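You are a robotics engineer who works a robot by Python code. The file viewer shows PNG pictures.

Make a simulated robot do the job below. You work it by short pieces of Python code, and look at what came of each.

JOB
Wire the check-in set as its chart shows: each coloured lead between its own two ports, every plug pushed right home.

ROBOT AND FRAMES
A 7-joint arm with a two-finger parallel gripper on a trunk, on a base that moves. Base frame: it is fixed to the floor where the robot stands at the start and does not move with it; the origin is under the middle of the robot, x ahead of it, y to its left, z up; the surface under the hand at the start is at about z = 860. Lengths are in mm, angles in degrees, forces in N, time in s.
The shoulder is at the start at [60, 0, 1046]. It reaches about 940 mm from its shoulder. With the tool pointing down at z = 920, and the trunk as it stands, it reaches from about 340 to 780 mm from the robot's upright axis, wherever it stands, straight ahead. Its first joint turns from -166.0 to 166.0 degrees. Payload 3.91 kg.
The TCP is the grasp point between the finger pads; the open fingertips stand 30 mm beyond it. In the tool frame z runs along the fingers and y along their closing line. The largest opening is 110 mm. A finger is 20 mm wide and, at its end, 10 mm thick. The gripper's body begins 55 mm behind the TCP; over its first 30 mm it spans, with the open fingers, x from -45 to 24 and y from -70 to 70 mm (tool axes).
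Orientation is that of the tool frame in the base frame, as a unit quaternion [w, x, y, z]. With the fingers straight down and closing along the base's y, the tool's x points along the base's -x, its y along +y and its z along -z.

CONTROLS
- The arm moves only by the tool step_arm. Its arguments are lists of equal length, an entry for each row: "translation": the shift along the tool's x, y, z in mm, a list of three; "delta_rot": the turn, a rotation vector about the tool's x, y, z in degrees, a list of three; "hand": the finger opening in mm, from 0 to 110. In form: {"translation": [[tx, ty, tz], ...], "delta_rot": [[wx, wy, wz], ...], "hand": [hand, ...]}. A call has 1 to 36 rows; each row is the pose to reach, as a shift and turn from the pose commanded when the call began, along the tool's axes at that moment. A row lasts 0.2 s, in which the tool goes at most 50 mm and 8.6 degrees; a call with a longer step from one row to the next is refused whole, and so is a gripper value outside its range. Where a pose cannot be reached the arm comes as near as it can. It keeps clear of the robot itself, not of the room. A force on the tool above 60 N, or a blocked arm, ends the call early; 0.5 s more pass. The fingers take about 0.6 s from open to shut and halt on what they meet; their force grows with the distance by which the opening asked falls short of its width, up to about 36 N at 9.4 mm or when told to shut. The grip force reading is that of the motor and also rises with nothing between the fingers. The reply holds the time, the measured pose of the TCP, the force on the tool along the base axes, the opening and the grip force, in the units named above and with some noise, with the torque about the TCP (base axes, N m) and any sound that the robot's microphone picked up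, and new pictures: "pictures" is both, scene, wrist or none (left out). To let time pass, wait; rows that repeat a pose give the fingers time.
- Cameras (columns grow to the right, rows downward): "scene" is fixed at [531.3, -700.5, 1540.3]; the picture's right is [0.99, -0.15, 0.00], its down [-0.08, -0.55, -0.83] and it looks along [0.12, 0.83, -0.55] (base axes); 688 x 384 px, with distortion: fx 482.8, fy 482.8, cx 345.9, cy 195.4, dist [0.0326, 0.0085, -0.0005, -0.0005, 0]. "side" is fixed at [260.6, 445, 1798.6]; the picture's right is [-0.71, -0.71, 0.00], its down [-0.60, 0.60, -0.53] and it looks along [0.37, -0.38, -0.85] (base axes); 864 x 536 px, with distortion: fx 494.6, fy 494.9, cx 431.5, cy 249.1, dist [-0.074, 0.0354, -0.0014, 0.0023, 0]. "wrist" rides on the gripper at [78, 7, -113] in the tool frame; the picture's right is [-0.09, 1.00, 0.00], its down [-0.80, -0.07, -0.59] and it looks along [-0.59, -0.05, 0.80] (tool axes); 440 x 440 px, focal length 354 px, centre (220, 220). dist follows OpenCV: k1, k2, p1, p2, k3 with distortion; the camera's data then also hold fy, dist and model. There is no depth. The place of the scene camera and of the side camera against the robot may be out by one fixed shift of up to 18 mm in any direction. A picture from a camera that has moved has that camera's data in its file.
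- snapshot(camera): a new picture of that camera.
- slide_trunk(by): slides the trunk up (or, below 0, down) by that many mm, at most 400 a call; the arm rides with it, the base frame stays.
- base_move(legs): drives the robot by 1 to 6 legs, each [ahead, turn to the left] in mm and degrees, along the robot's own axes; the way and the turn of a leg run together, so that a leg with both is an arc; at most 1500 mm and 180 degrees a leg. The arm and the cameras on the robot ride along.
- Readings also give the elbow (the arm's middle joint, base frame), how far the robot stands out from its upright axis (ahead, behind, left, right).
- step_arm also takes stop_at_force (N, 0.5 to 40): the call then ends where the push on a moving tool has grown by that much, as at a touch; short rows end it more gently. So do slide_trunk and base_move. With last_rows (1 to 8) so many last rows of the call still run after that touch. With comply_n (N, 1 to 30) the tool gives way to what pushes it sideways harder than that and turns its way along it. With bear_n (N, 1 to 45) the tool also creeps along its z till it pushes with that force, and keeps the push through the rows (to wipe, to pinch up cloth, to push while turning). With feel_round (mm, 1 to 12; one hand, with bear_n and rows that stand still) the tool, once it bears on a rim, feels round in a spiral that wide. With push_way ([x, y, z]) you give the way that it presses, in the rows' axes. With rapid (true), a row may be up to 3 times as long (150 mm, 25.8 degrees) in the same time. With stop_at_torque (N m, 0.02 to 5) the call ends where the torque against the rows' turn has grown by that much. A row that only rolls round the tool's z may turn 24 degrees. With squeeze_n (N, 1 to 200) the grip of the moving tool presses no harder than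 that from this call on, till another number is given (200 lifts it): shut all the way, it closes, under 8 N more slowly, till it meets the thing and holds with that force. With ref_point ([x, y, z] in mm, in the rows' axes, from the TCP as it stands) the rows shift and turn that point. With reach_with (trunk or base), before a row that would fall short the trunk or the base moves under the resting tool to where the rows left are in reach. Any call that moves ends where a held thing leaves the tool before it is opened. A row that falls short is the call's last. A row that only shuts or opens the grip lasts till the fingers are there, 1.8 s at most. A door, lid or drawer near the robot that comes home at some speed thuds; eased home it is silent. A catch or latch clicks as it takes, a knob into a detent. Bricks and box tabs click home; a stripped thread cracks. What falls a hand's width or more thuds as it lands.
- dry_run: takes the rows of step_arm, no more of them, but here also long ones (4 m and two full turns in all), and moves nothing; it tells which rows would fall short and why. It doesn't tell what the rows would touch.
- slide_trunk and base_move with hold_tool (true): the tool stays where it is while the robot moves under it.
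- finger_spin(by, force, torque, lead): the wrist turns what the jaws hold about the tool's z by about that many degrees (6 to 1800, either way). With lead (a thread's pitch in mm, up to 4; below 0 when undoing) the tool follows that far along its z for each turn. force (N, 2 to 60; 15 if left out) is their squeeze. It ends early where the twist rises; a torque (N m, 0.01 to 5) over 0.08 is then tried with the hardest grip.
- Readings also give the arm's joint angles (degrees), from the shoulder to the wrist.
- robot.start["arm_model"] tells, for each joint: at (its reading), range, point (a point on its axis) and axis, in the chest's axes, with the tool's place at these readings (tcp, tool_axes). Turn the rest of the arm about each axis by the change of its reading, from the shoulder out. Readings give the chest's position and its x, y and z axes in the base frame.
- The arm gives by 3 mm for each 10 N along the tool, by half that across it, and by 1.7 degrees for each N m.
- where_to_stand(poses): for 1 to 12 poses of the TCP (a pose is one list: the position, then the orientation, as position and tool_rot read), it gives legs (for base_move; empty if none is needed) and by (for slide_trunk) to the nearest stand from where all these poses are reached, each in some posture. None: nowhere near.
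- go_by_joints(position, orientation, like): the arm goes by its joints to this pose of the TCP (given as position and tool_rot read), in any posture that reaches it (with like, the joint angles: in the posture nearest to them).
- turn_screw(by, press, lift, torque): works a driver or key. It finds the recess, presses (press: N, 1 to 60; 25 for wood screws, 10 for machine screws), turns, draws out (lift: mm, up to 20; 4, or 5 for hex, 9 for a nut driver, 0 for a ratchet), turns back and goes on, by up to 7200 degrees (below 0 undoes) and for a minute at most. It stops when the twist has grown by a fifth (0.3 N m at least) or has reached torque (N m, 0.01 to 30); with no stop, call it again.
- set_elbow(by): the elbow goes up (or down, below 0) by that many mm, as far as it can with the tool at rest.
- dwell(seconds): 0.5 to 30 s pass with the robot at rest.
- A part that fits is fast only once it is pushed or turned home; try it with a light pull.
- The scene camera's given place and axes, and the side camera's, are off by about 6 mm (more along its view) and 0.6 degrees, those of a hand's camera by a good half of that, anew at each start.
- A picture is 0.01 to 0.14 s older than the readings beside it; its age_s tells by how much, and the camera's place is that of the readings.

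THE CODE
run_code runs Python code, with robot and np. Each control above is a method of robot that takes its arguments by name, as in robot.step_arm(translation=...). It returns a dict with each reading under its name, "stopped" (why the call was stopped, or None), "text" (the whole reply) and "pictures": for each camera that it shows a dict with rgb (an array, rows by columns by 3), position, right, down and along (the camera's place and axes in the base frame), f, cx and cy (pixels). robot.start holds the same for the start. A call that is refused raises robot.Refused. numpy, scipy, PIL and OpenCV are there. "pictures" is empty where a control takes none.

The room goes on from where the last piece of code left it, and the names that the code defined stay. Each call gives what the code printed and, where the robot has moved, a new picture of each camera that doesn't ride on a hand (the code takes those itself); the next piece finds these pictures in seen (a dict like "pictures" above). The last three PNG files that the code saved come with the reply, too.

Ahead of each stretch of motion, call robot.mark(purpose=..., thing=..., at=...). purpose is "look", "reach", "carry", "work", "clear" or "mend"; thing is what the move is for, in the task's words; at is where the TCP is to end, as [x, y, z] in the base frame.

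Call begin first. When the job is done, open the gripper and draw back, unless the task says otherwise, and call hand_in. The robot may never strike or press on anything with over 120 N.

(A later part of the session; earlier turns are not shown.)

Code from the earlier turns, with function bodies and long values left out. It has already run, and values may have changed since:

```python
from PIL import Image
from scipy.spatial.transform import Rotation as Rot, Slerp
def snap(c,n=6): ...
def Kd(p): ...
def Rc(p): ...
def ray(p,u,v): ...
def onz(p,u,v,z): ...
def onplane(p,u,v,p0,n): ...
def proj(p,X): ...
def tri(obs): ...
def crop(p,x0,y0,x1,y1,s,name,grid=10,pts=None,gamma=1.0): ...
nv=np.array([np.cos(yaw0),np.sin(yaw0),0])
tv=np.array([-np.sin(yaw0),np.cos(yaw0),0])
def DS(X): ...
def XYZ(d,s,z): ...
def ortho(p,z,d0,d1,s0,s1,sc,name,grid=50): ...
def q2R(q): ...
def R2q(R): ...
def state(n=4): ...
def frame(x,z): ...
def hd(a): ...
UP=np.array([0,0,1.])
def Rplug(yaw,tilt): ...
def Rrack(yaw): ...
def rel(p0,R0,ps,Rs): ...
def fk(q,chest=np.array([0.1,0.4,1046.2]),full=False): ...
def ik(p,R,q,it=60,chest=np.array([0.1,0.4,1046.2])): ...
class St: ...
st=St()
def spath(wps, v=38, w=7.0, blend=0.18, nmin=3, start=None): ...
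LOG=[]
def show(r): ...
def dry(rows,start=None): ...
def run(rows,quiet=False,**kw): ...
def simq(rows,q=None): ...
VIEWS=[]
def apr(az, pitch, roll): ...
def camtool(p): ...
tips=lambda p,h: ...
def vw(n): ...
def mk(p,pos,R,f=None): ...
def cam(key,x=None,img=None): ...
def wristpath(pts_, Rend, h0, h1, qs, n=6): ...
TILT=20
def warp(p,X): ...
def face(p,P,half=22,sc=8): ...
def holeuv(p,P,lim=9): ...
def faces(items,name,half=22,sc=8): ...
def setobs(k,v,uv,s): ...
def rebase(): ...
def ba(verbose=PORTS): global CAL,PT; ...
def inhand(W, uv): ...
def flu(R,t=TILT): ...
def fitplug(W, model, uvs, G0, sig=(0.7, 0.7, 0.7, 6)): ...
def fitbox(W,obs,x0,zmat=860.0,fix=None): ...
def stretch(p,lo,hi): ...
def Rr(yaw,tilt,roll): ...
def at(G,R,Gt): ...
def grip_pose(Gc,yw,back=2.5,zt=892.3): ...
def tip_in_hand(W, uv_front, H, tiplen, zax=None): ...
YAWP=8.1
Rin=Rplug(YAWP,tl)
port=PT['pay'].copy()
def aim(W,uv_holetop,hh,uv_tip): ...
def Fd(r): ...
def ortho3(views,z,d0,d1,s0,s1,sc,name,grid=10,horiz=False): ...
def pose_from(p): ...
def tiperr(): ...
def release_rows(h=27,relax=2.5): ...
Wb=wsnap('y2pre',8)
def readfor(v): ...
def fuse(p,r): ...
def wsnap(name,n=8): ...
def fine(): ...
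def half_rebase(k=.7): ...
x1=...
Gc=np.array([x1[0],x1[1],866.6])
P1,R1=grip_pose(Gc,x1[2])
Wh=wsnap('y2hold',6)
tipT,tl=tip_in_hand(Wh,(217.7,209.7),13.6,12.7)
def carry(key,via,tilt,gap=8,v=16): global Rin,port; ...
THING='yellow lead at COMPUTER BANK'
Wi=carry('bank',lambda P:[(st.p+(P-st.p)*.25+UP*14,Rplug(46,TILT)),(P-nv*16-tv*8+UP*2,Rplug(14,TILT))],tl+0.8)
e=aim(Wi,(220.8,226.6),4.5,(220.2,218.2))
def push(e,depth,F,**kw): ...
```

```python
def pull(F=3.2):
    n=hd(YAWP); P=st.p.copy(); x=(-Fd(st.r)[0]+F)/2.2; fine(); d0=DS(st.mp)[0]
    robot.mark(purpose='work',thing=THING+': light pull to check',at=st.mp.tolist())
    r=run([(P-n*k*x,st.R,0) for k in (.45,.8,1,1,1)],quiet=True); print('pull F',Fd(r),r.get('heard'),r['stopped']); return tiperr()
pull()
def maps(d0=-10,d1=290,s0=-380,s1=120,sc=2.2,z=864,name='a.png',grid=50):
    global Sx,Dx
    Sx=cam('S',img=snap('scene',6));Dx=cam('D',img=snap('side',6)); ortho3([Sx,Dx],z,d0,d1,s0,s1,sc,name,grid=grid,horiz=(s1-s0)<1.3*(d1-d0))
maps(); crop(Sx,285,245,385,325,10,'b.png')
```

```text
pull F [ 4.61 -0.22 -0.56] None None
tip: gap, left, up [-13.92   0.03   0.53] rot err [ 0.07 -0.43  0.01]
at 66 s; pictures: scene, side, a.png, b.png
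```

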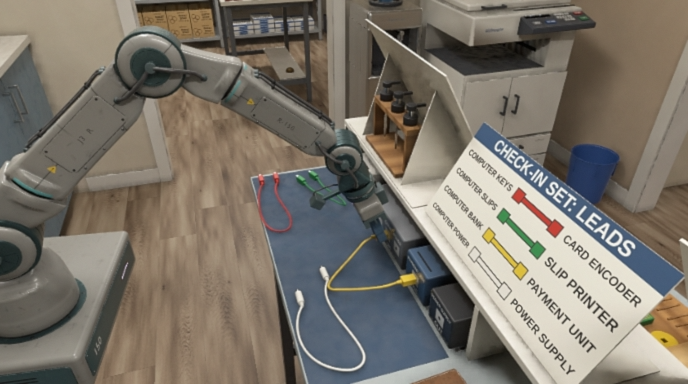

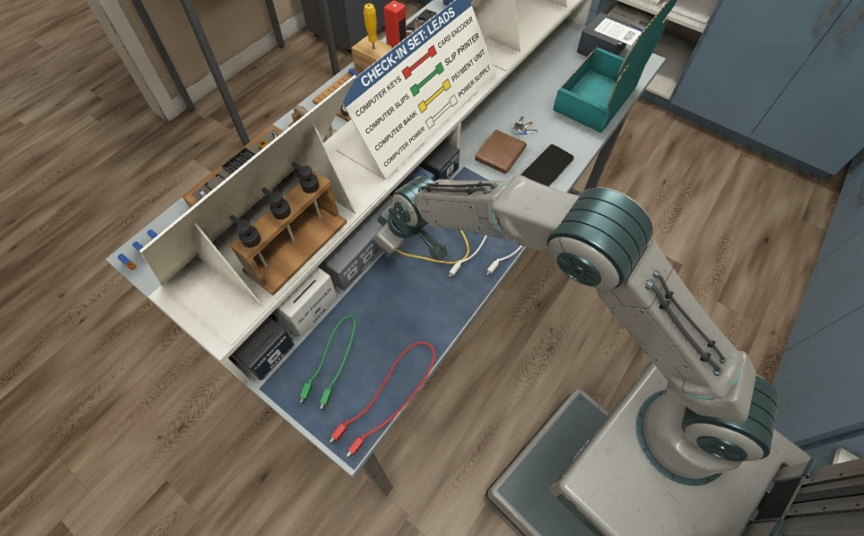

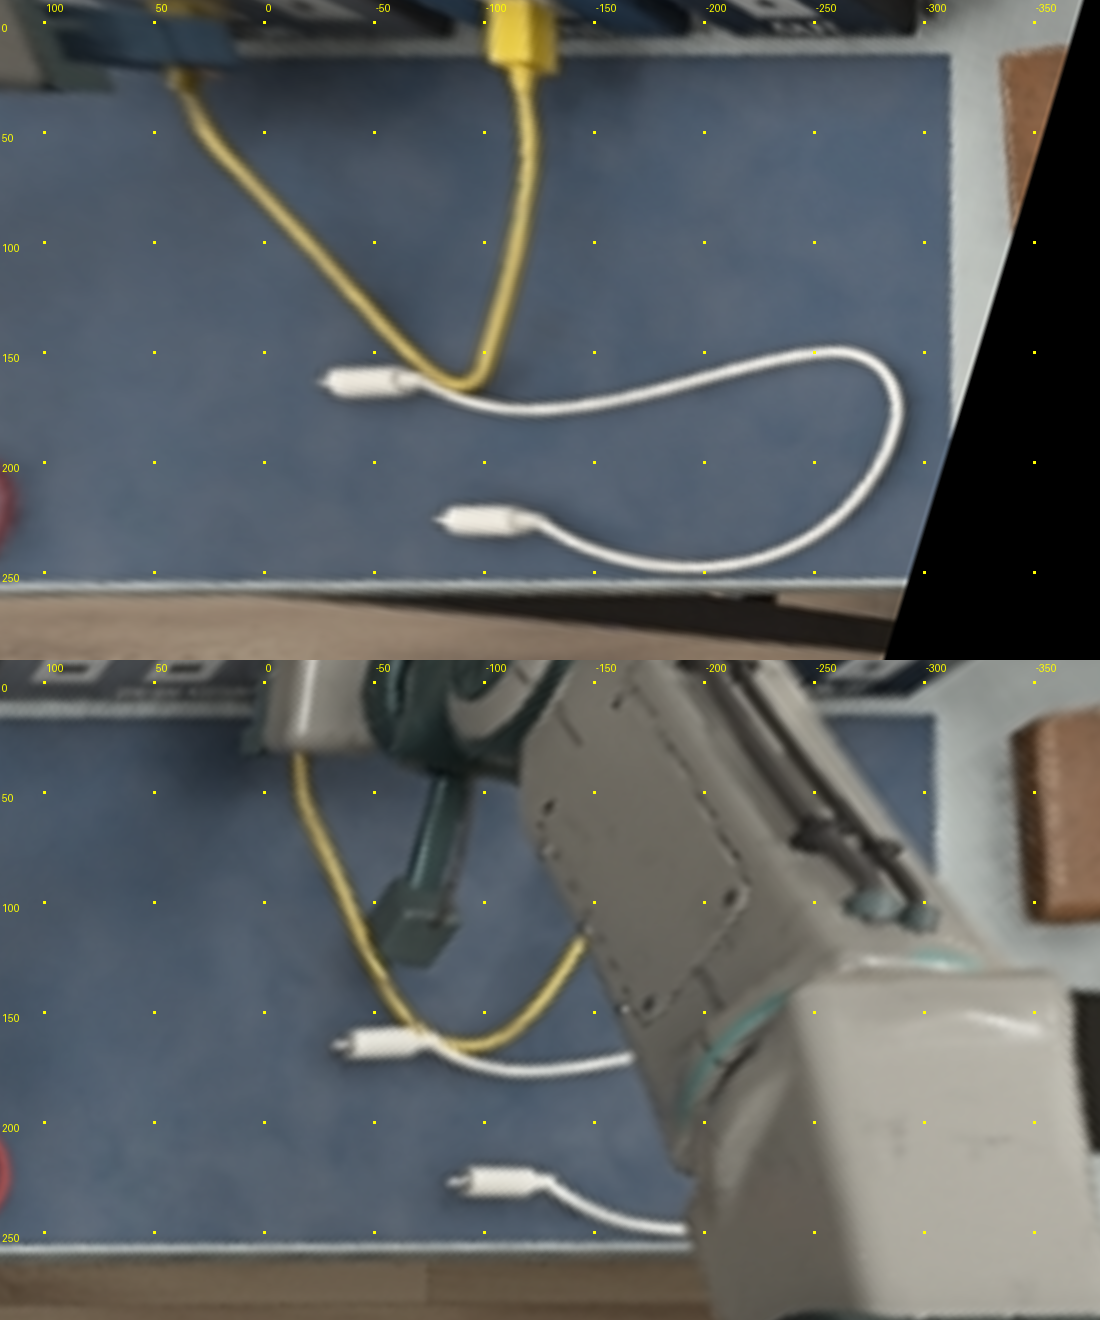

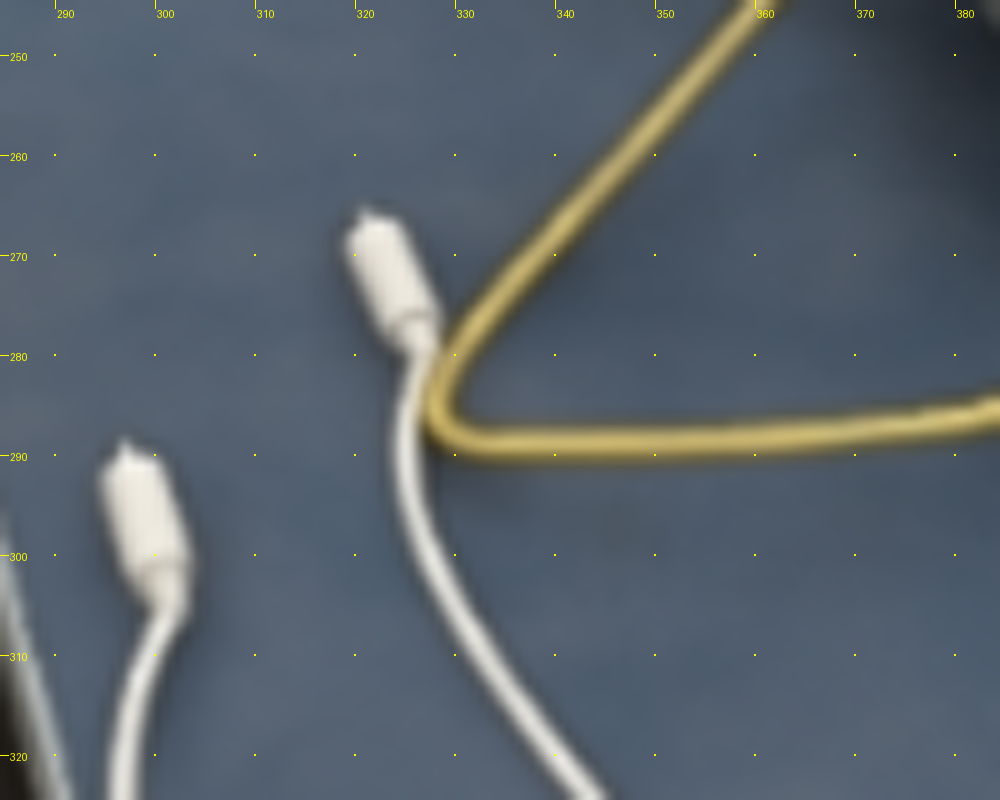

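```python
ba([])
rows,w0=release_rows(27,2)
Gc=XYZ(165,-52,866.3); P1,R1=grip_pose(Gc,98,back=0); Pp=P1-R1.apply([0,0,28])
rows+=spath([w0,(Pp+UP*28+(w0[0]-Pp)*0.3*np.array([1,1,0]),Rplug(76,TILT),24),(Pp,R1,21)],v=25,w=7,start=rows[-1])
robot.mark(purpose='reach',thing='white lead, first plug',at=Pp.tolist())
r=run(rows)
Wb=wsnap('w1pre',8); crop(Wb,0,0,440,300,2.5,'b.png',grid=20);crop(Wb,160,90,260,200,9,'a.png',gamma=1.2)
```

```text
rms 0.53548218262299 max 2.4848121024102454
CAL [ 5.23  2.19 -7.22 -0.04  0.05 -0.05  0.33  0.16 -0.35  0.91] sd [0.34 0.23 0.43 0.07 0.04 0.07 0.64 0.42 0.75 0.21]
ft [-0.27 -2.3  -0.3   0.59  0.44 -0.12  0.62  0.51  0.18  0.01  0.03  0.42]
t 70.3 pos [588.9  11.1 918.9] DS [165.59 -70.97 918.9 ] F [-0.2, -0.6, 0.3] T [-0.01, 0.0, -0.03] grip 21.0 0.1 stop None q [22.6, 39.6, 23.0, 95.9, 6.6, 51.0, -106.2]
   + joints allow a turn about the tool's z of : [320.0, -120.0]
   dev [-0.59 -0.01  0.29] [-0.07 -0.24 -0.14]
at 70 s; pictures: scene, side, b.png, a.png
```

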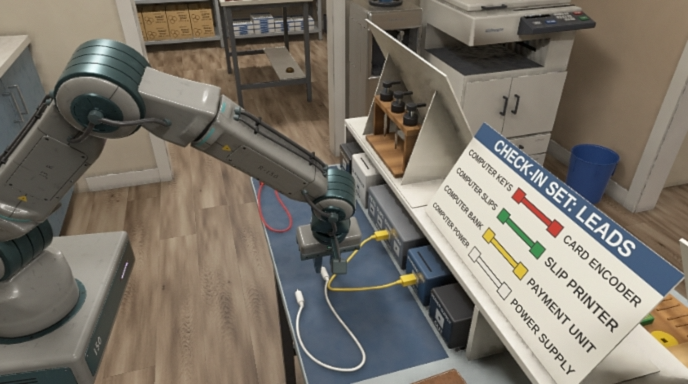

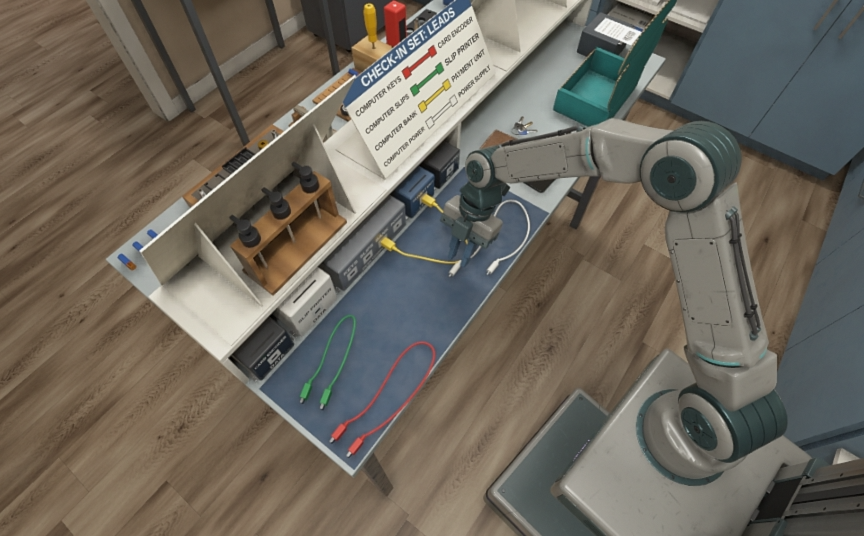

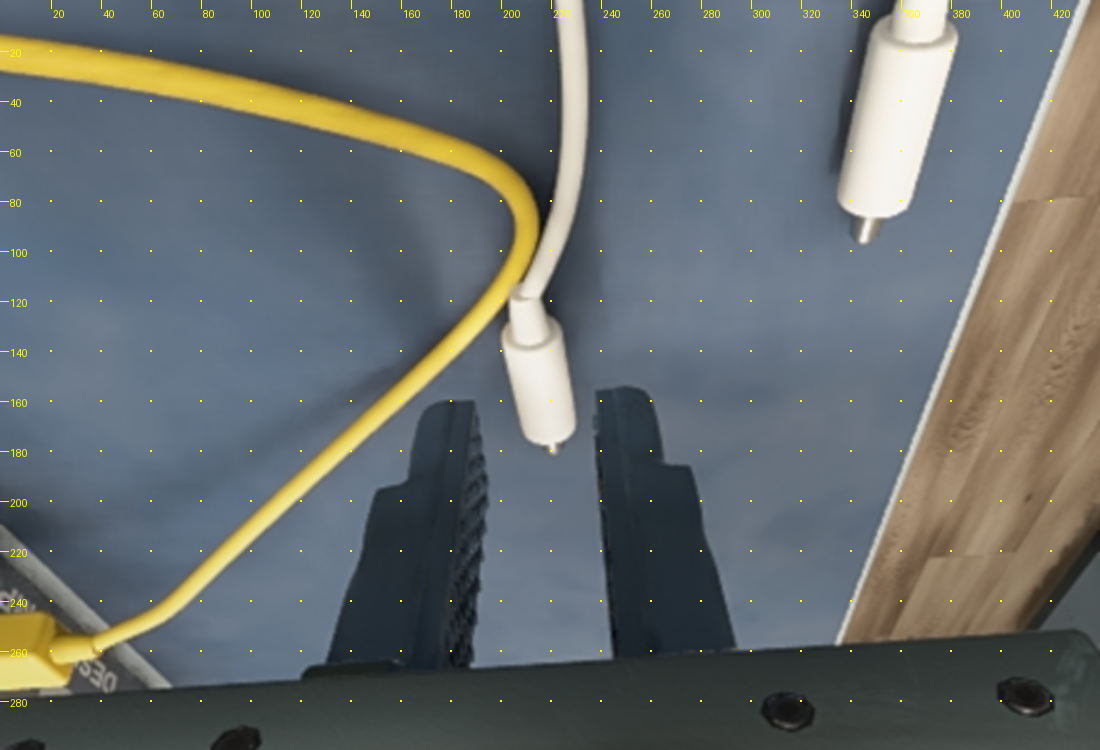

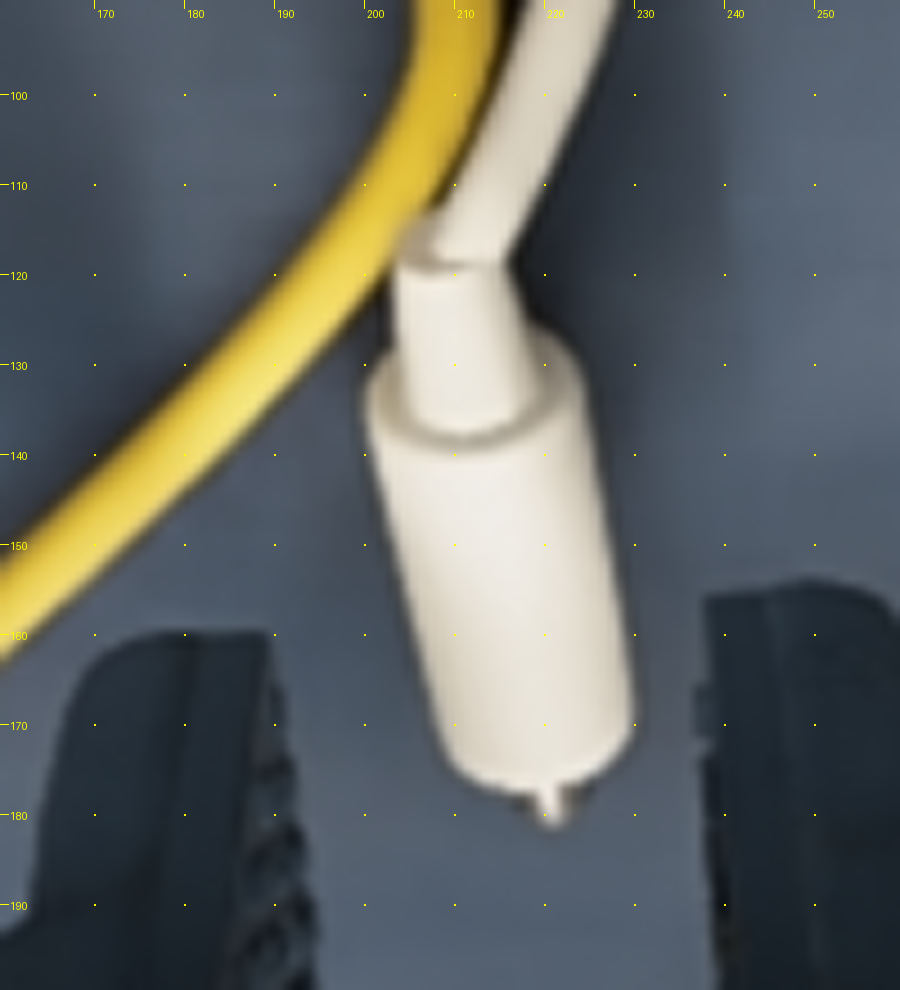

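```python
c=cam(Wb)
a=onz(c,212.3,133,866.1); b=onz(c,219.3,171,866.1); print(DS(a),DS(b),'dia',np.linalg.norm(onz(c,200.2,135,866.1)-onz(c,224.5,132.5,866.1)))
print('rear top',DS(onz(c,211.5,140,872)),'front top',DS(onz(c,219.3,177.5,872)),'tip',DS(onz(c,221,181.5,868.3)))
for uv in [(200,116),(190,127),(175,142),(160,158)]: print('yellow',DS(onz(c,*uv,866)),DS(onz(c,*uv,870)))
print('A',DS(onz(c,366,18,872)),DS(onz(c,349,86,872)),DS(onz(c,345,97,868.3)))
```

```text
[164.23 -64.59 866.1 ] [165.3 -35.3 866.1] dia 12.53093503322339
rear top [163.82 -65.44 872.  ] front top [165.24 -36.47 872.  ] tip [165.65 -28.42 868.3 ]
yellow [159.41 -75.95 866.  ] [159.86 -79.27 870.  ]
yellow [153.54 -69.65 866.  ] [154.16 -73.16 870.  ]
yellow [144.19 -60.46 866.  ] [145.08 -64.23 870.  ]
yellow [133.76 -49.6  866.  ] [134.96 -53.7  870.  ]
A [ 226.01 -118.81  872.  ] [226.08 -90.13 872.  ] [226.95 -81.55 868.3 ]
at 70 s; pictures: none, as the robot has not moved
```

```python
TILT=15
def flu(R,t=None):
    t=np.radians(TILT if t is None else t); return R.apply([-np.cos(t),0,np.sin(t)]),R.apply([0,1,0]),R.apply([-np.sin(t),0,-np.cos(t)])
Gc=XYZ(165.3,-50.5,866.1); P1,R1=grip_pose(Gc,100,back=0.3); half_rebase()
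robot.mark(purpose='reach',thing='white lead, first plug',at=P1.tolist())
r=run(spath([(P1+UP*8,R1,21),(P1,R1,21)],v=10,w=4))
Wc=wsnap('w1open',6)
if abs(r['ft_force'][2])<2.5:
    r=run([(P1,R1,0)])
Wh=wsnap('w1hold',6)
def two(a,b,name='a.png',g=1.0,box=(165,120,265,240)):
    i1=crop(a,*box,7,'/tmp/x.jpg',gamma=g);i2=crop(b,*box,7,'/tmp/x.jpg',gamma=g);Image.fromarray(np.concatenate([np.array(i1),np.array(i2)],1)).save(name)
two(Wc,Wh)
```

```text
t 71.8 pos [587.8  23.4 895.3] DS [164.96 -58.63 895.3 ] F [-1.3, -0.3, 7.4] T [0.04, -0.07, 0.01] grip 20.6 0.1 stop None q [17.9, 40.7, 20.6, 97.0, 2.2, 47.2, -103.5]
   + joints allow a turn about the tool's z of : [320.0, -120.0]
   dev [ 0.19 -0.8   3.  ] [ 0.2  -0.19  0.29]
at 72 s; pictures: scene, side, a.png
```

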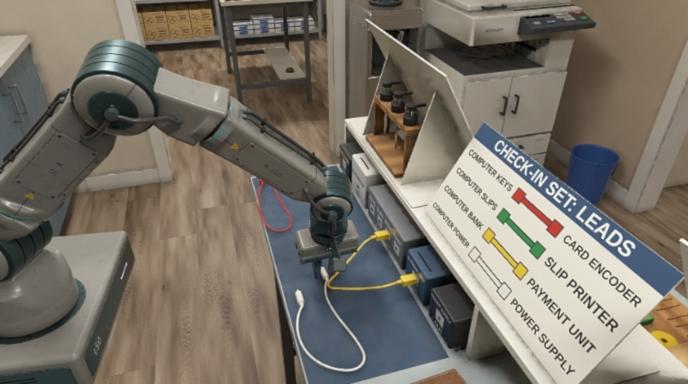

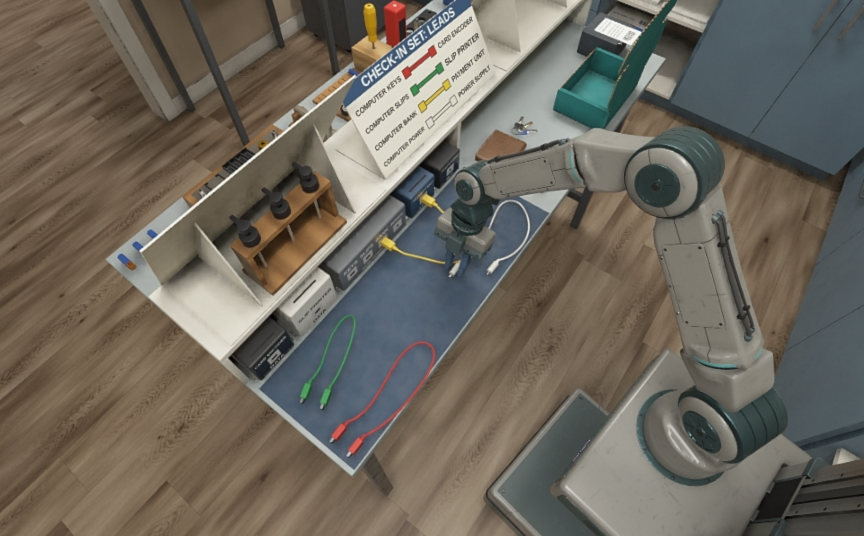

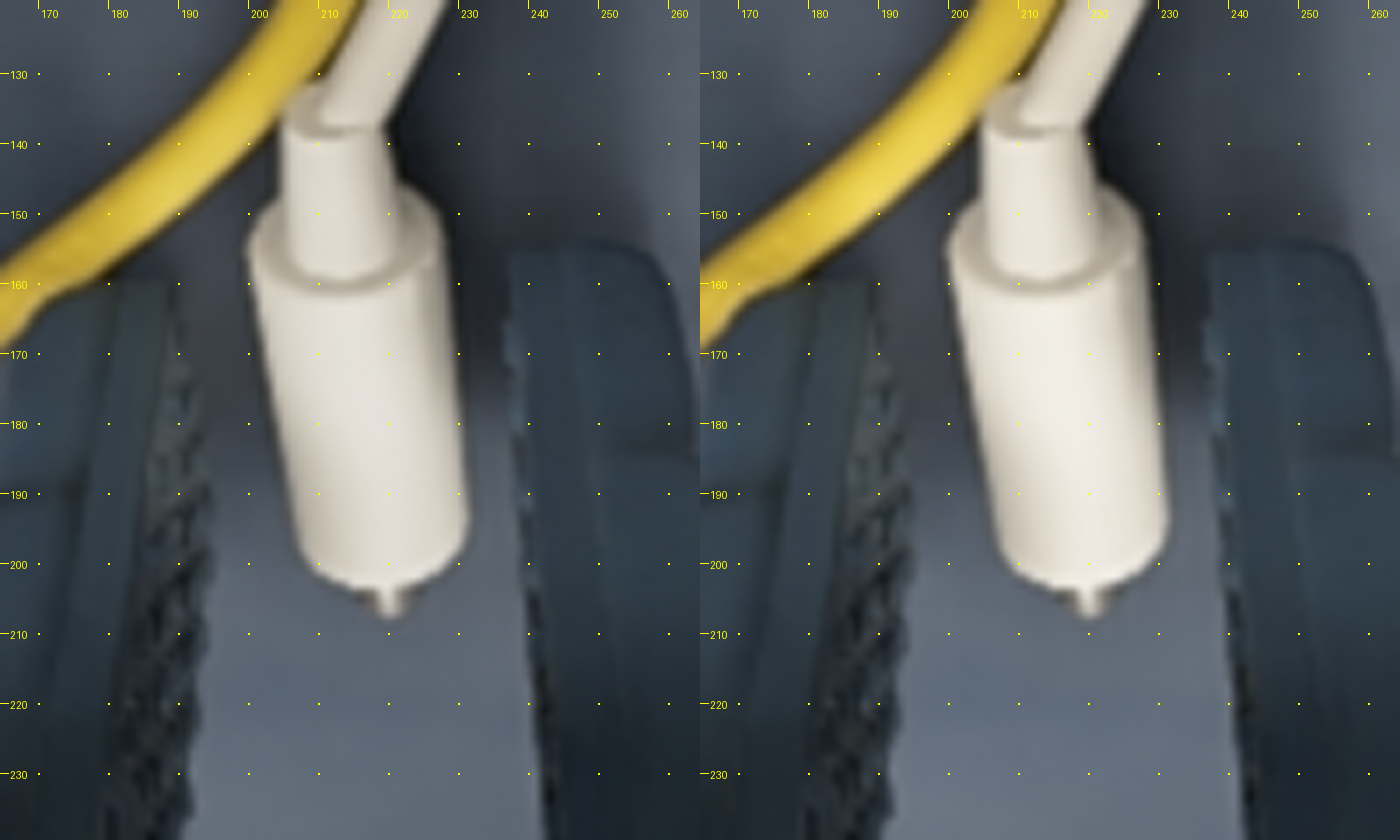

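```python
f,l,u=flu(st.R); P2=P1+l*2.5+f*1.0
robot.mark(purpose='reach',thing='white lead, first plug',at=P2.tolist())
r=run([(P1+UP*3.5+l*1,R1,21),(P2+UP*3.5,R1,16),(P2+UP*1.5,R1,16),(P2,R1,16)])
Wc=wsnap('w1open',6)
if abs(r['ft_force'][2])<2.5:
    r=run([(P2,R1,0)])
Wh=wsnap('w1hold',6); two(Wc,Wh)
```

```text
t 73.0 pos [585.5  25.1 891.6] DS [167.   -56.63 891.6 ] F [-0.5, 0.4, 0.8] T [-0.01, -0.04, 0.01] grip 15.3 0.0 stop None q [18.0, 40.5, 20.7, 97.9, 2.3, 46.6, -103.3]
   + joints allow a turn about the tool's z of : [320.0, -120.0]
   dev [ 0.53  0.35 -0.7 ] [0.33 0.16 0.17]
t 73.7 pos [585.5  24.6 891.4] DS [167.07 -57.13 891.4 ] F [0.1, -0.1, 0.0] T [0.01, 0.02, 0.01] grip 11.1 36.1 stop None q [18.0, 40.6, 20.7, 97.9, 2.3, 46.6, -103.3]
   + mean force : [0.08, 0.09, -0.14]
   + joints allow a turn about the tool's z of : [320.0, -120.0]
   dev [ 0.53 -0.15 -0.9 ] [ 0.41  0.11 -0.01]
at 74 s; pictures: scene, side, a.png
```

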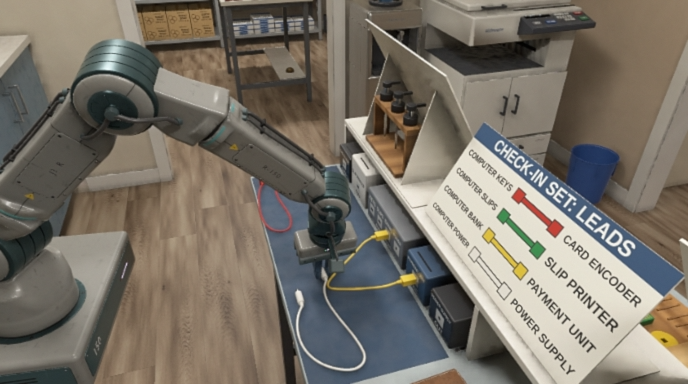

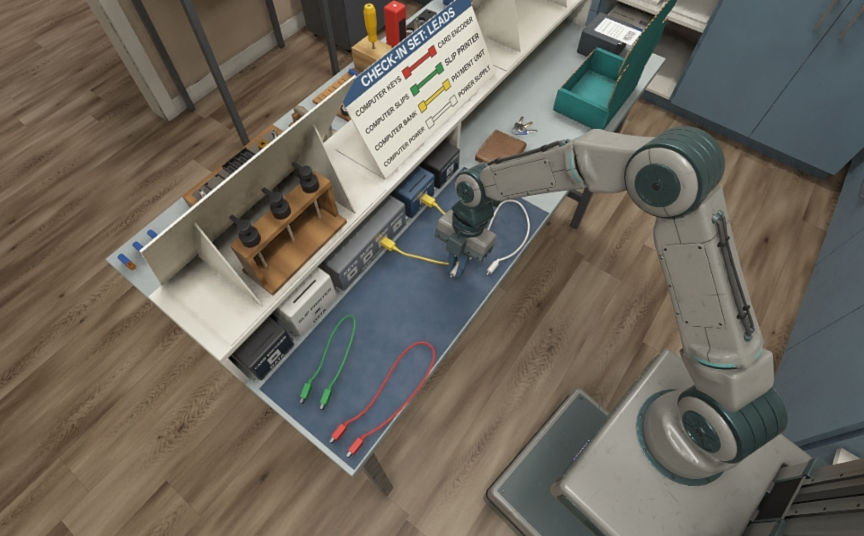

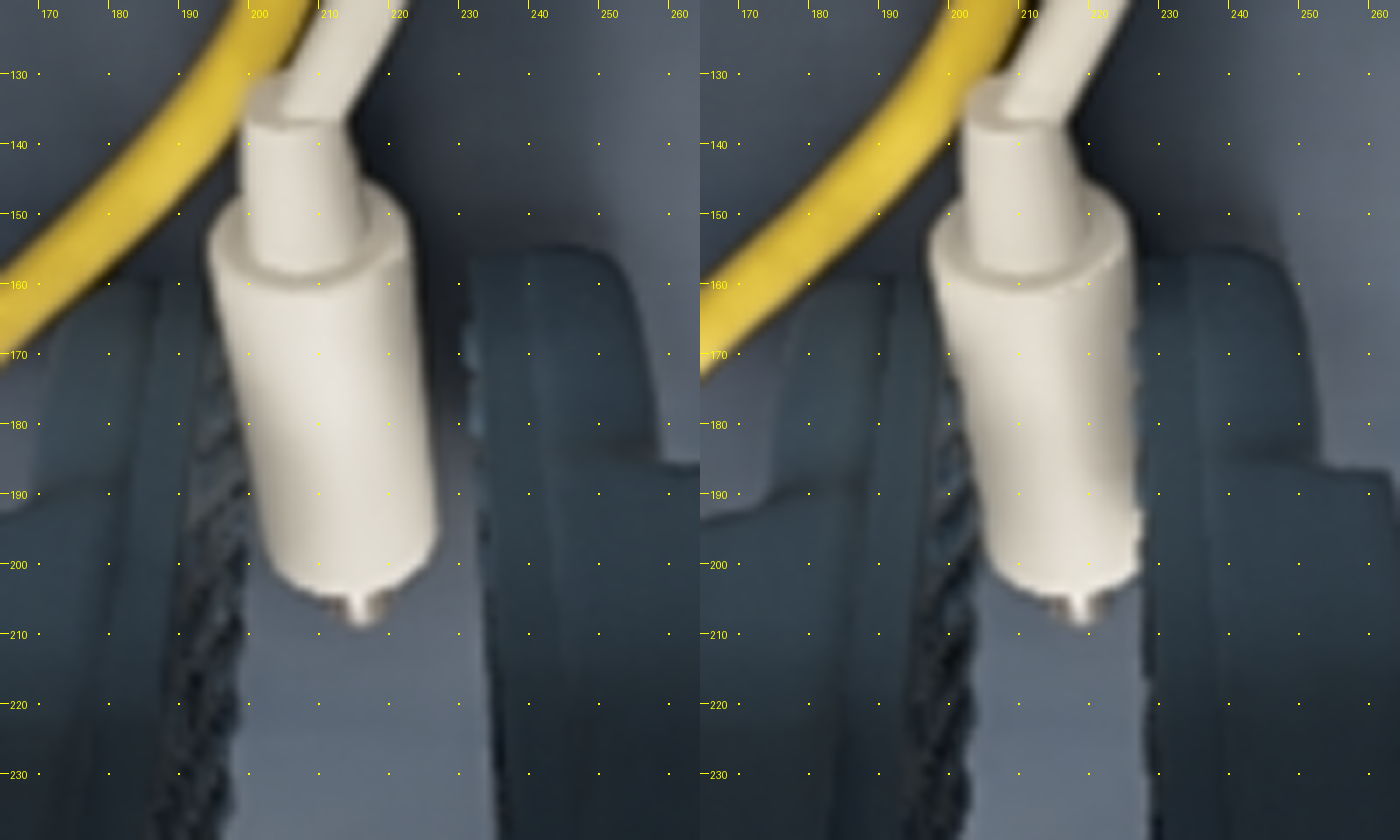

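```python
tipT,tl=tip_in_hand(Wh,(217.3,204.7),12,9)
THING='white lead at the power supply'
Wi=carry('psu',lambda P:[(XYZ(158,-62,925),Rplug(95,TILT)),(XYZ(98,-125,947),Rplug(66,TILT)),(XYZ(70,-200,942),Rplug(34,TILT)),(P-nv*8+tv*6+UP*4,Rplug(12,TILT))],tl,v=18)
```

```text
tip in tool [-21.33  -0.32  32.57] fwd 29.192406110118057
tilt at grip 15.34507750309005
t 77.8 pos [ 733.  -150.9  920.4] DS [  45.43 -251.45  920.4 ] F [-0.2, -0.4, -0.9] T [-0.02, -0.01, 0.02] grip 11.1 36.1 stop None q [10.9, 50.8, -6.2, 68.9, 14.3, 47.2, -30.8]
   + joints allow a turn about the tool's z of : [230.0, -180.0]
   dev [-1.23  0.77 -1.02] [-0.05  0.25 -0.12]
tip: gap, left, up [ 8.38  1.25 -1.2 ] rot err [-0.06  0.19 -0.09]
at 78 s; pictures: scene, side, a.png, b.png
```

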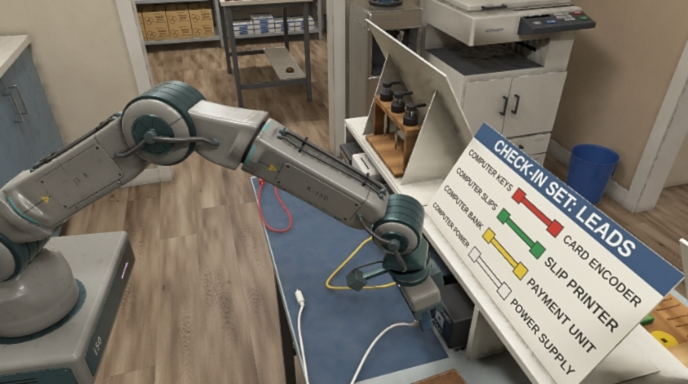

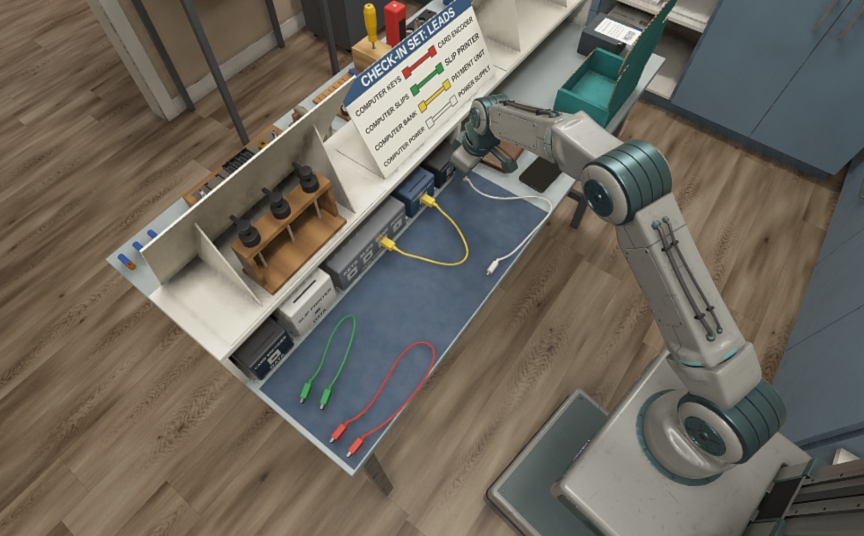

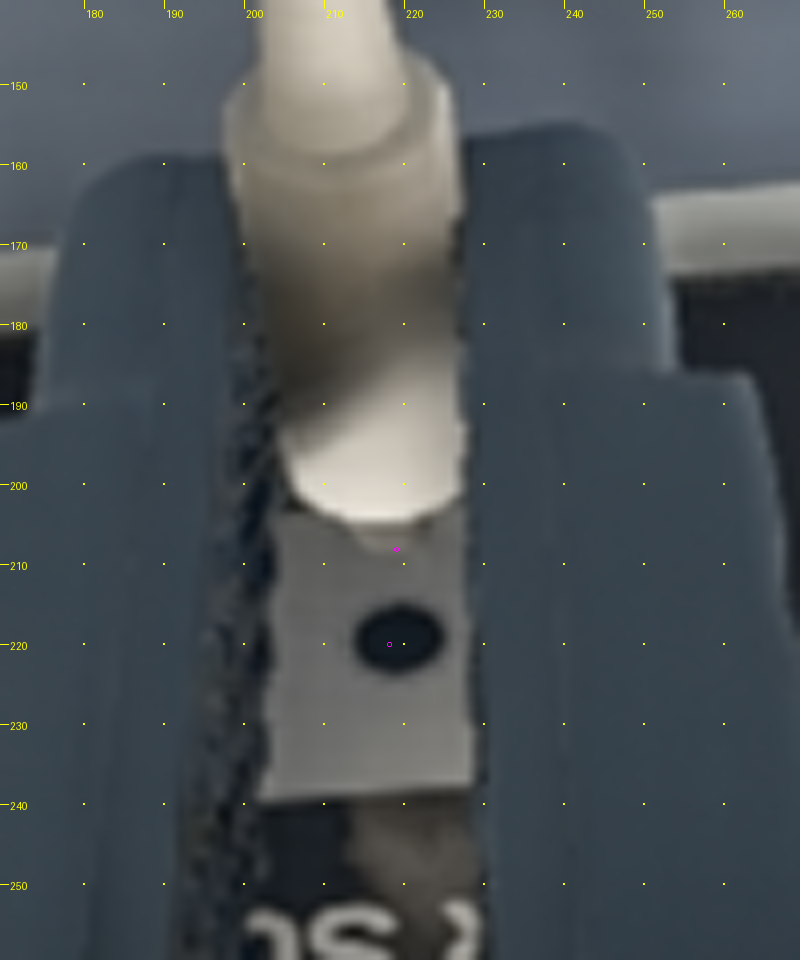

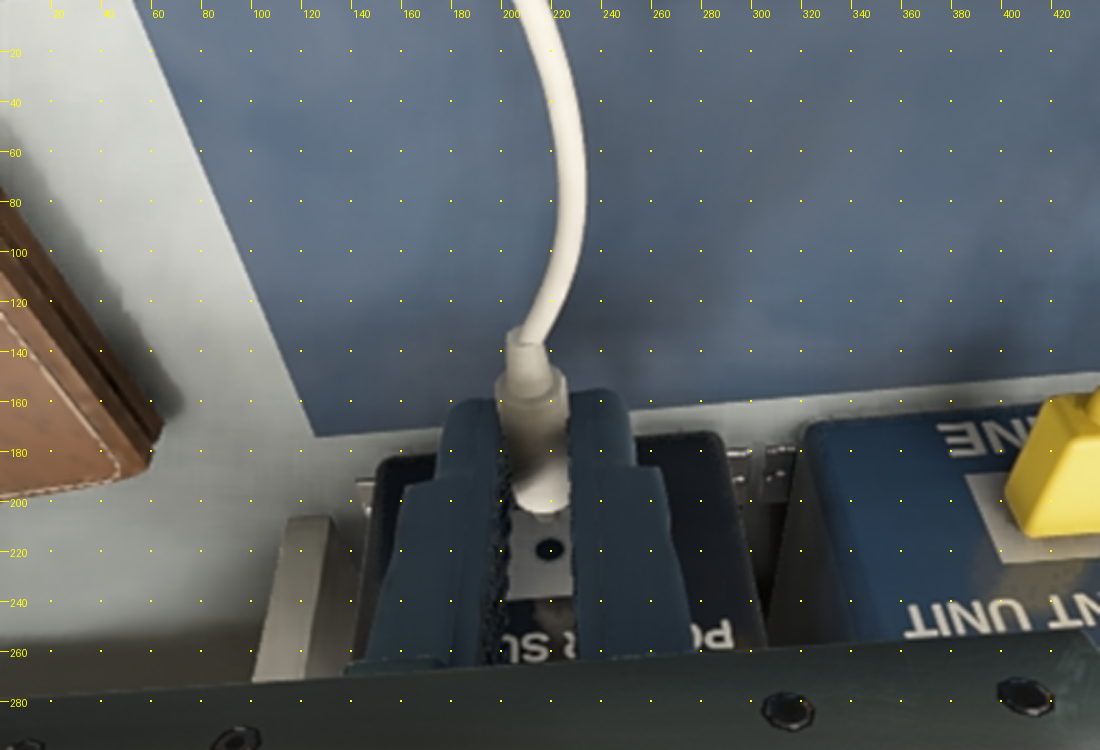

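```python
e=aim(Wi,(219.4,219.4),0,(218.2,208.8))
r=push(e,15,15)
```

```text
gap, go left, go up [ 8.38 -0.2   0.8 ] tip top over axis 1.6337775982314042
F [-13.23   0.79   0.26] T [-0.04, 0.29, 0.03] heard snap None
tip: gap, left, up [-10.49   0.91   0.14] rot err [-0.14  0.93  0.02]
at 81 s; pictures: scene, side, a.png
```

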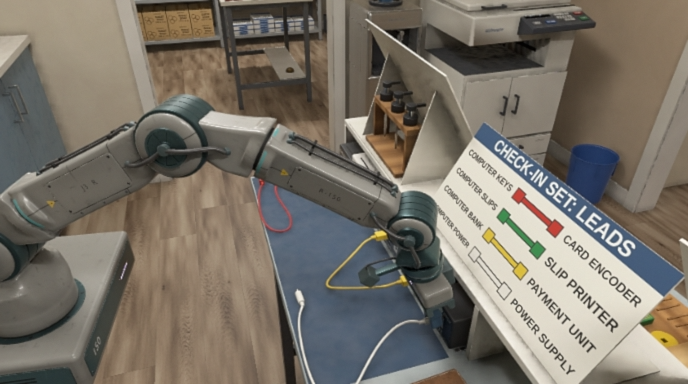

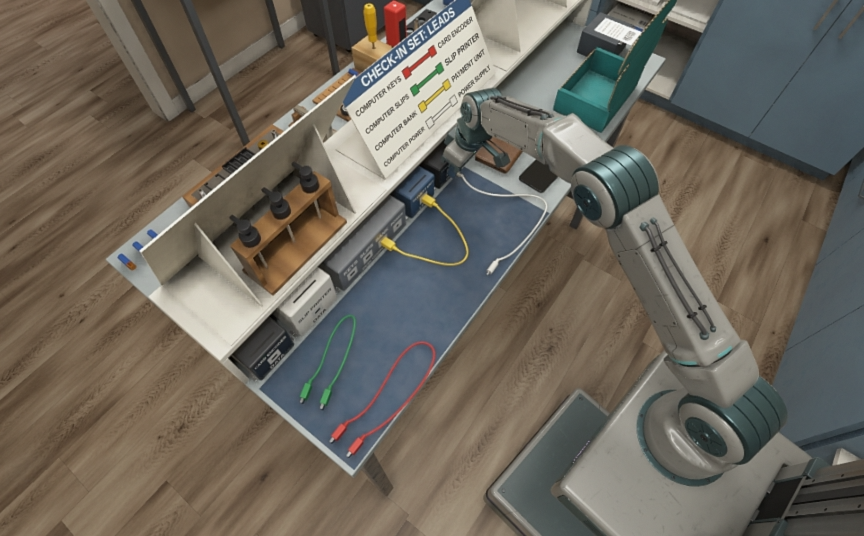

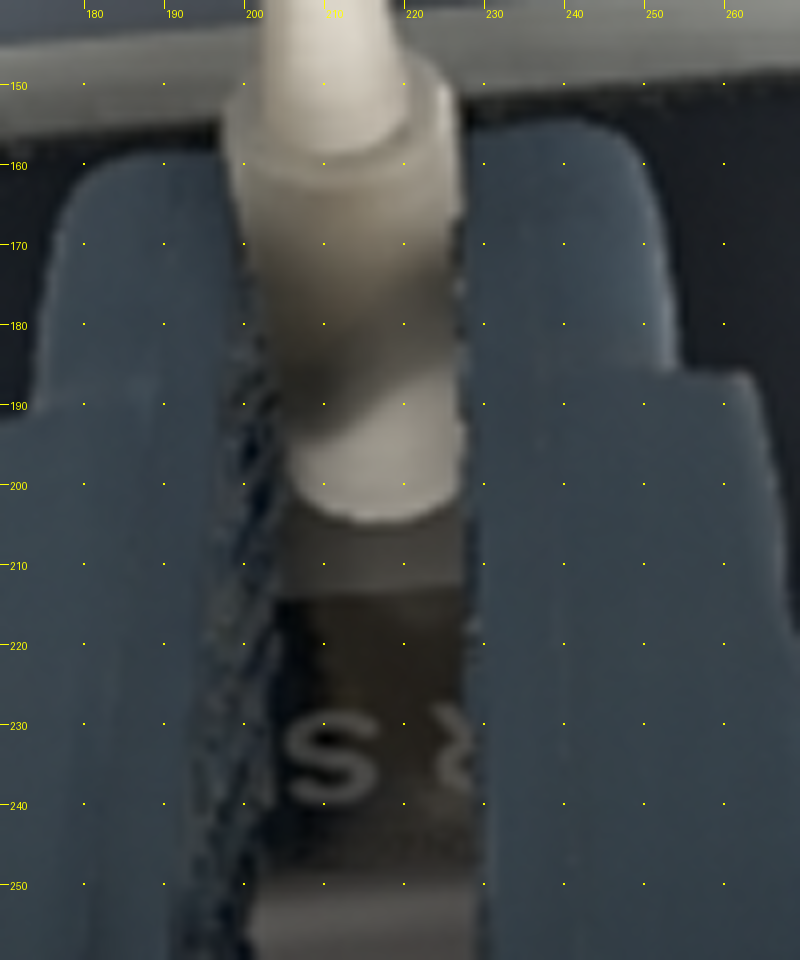

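```python
e=pull(2.0)
Wq=wsnap('pull',4)
if Fd(st.r)[0]>1.2 and e[0]<-8.5:
    rows,w0=release_rows(24,1.3)
    Gc=XYZ(226.3,-104.5,866); P1,R1=grip_pose(Gc,99,back=1.5); Pp=P1-R1.apply([0,0,28])
    rows+=spath([w0,(Pp+UP*25+(w0[0]-Pp)*0.3*np.array([1,1,0]),Rplug(76,TILT),26),(Pp,R1,26)],v=28,w=7,start=rows[-1])
    robot.mark(purpose='reach',thing='white lead, second plug',at=Pp.tolist())
    r=run(rows)
    Wb=wsnap('w2pre',8); crop(Wb,160,90,260,200,8,'a.png',gamma=1.2)
crop(Wq,170,140,270,260,5,'b.png',gamma=.8)
```

```text
pull F [ 1.65 -1.31  2.09] None None
tip: gap, left, up [-10.75   0.43   0.35] rot err [-0.14 -0.11 -0.03]
t 86.2 pos [536.3 -46.2 919. ] DS [ 225.65 -120.39  919.  ] F [-0.8, 0.2, -0.4] T [-0.04, 0.02, 0.01] grip 27.2 0.1 stop None q [27.8, 33.2, 21.2, 106.1, 3.7, 47.5, -111.3]
   + joints allow a turn about the tool's z of : [330.0, -110.0]
   dev [ 0.39 -0.04 -0.35] [0.08 0.01 0.32]
at 86 s; pictures: scene, side, a.png, b.png
```

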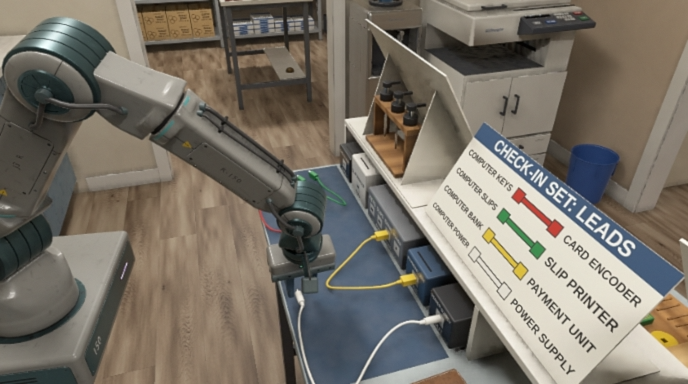

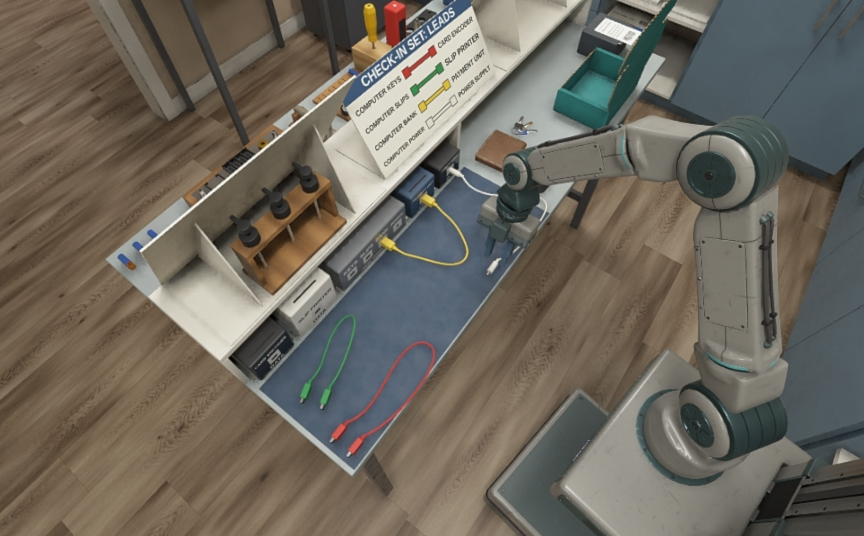

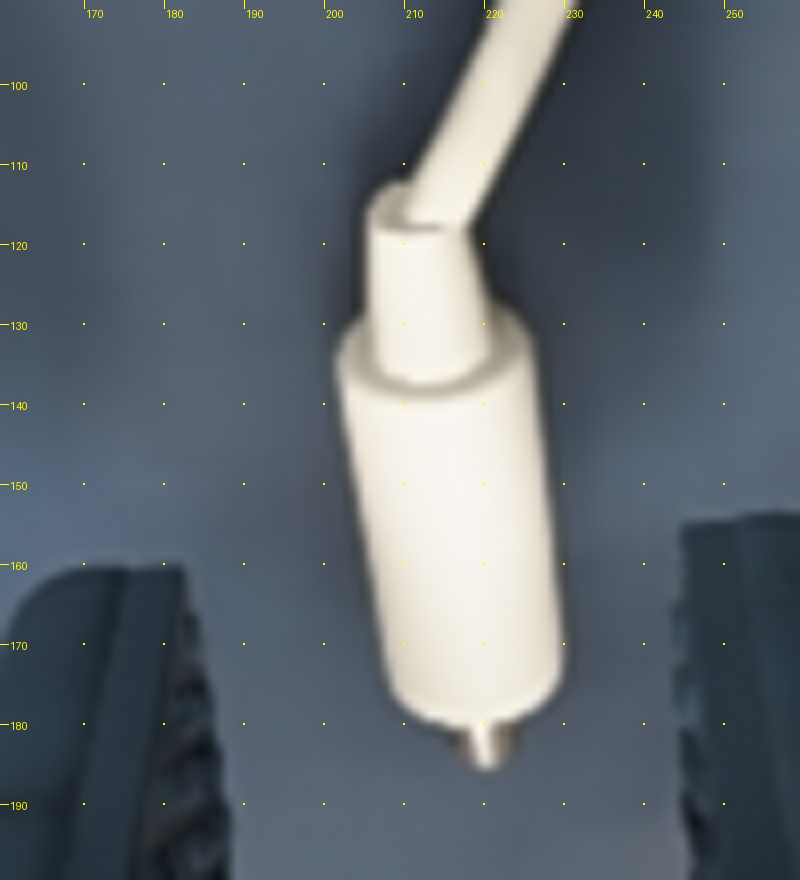

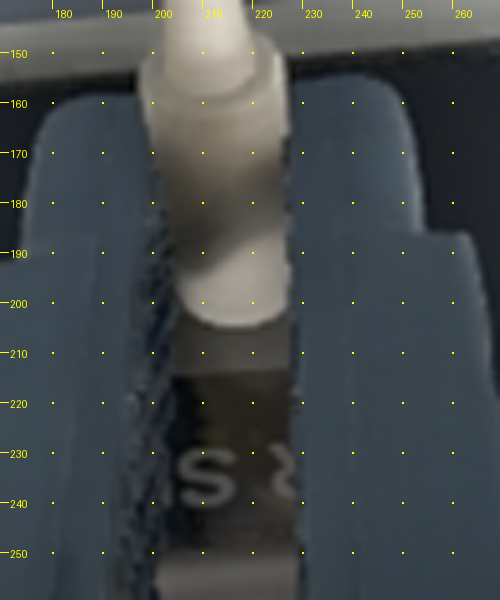

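```python
c=cam(Wb)
a=onz(c,213,139.7,872); b=onz(c,219.3,180.5,872); print(DS(a),DS(b),np.linalg.norm(a-b),DS(onz(c,220.2,185.7,868.3)))
a2=onz(c,213.8,133,866.1);b2=onz(c,219,174,866.1); yw=np.degrees(np.arctan2(*(b2-a2)[[1,0]]));print(yw)
Gc=a2+hd(yw)*14; P1,R1=grip_pose(Gc,yw,back=1.5); half_rebase(.5)
robot.mark(purpose='reach',thing='white lead, second plug',at=P1.tolist())
r=run(spath([(P1,R1,24)],v=10,w=5)+[(P1,R1,0)])
Wh2=wsnap('w2hold',6); two(Wh,Wh2)
```

```text
[ 225.2  -119.43  872.  ] [226.55 -90.52 872.  ] 28.94835386066554 [226.67 -82.46 868.3 ]
99.64053913712077
t 88.0 pos [534.9 -39.1 891.5] DS [ 226.05 -113.16  891.5 ] F [-0.1, 0.5, 0.9] T [0.0, 0.02, -0.01] grip 11.0 36.2 stop None q [26.8, 36.0, 20.9, 107.1, 3.1, 43.8, -110.9]
   + joints allow a turn about the tool's z of : [330.0, -110.0]
   dev [-0.28  0.26 -0.8 ] [ 0.23  0.17 -0.21]
at 88 s; pictures: scene, side, a.png
```

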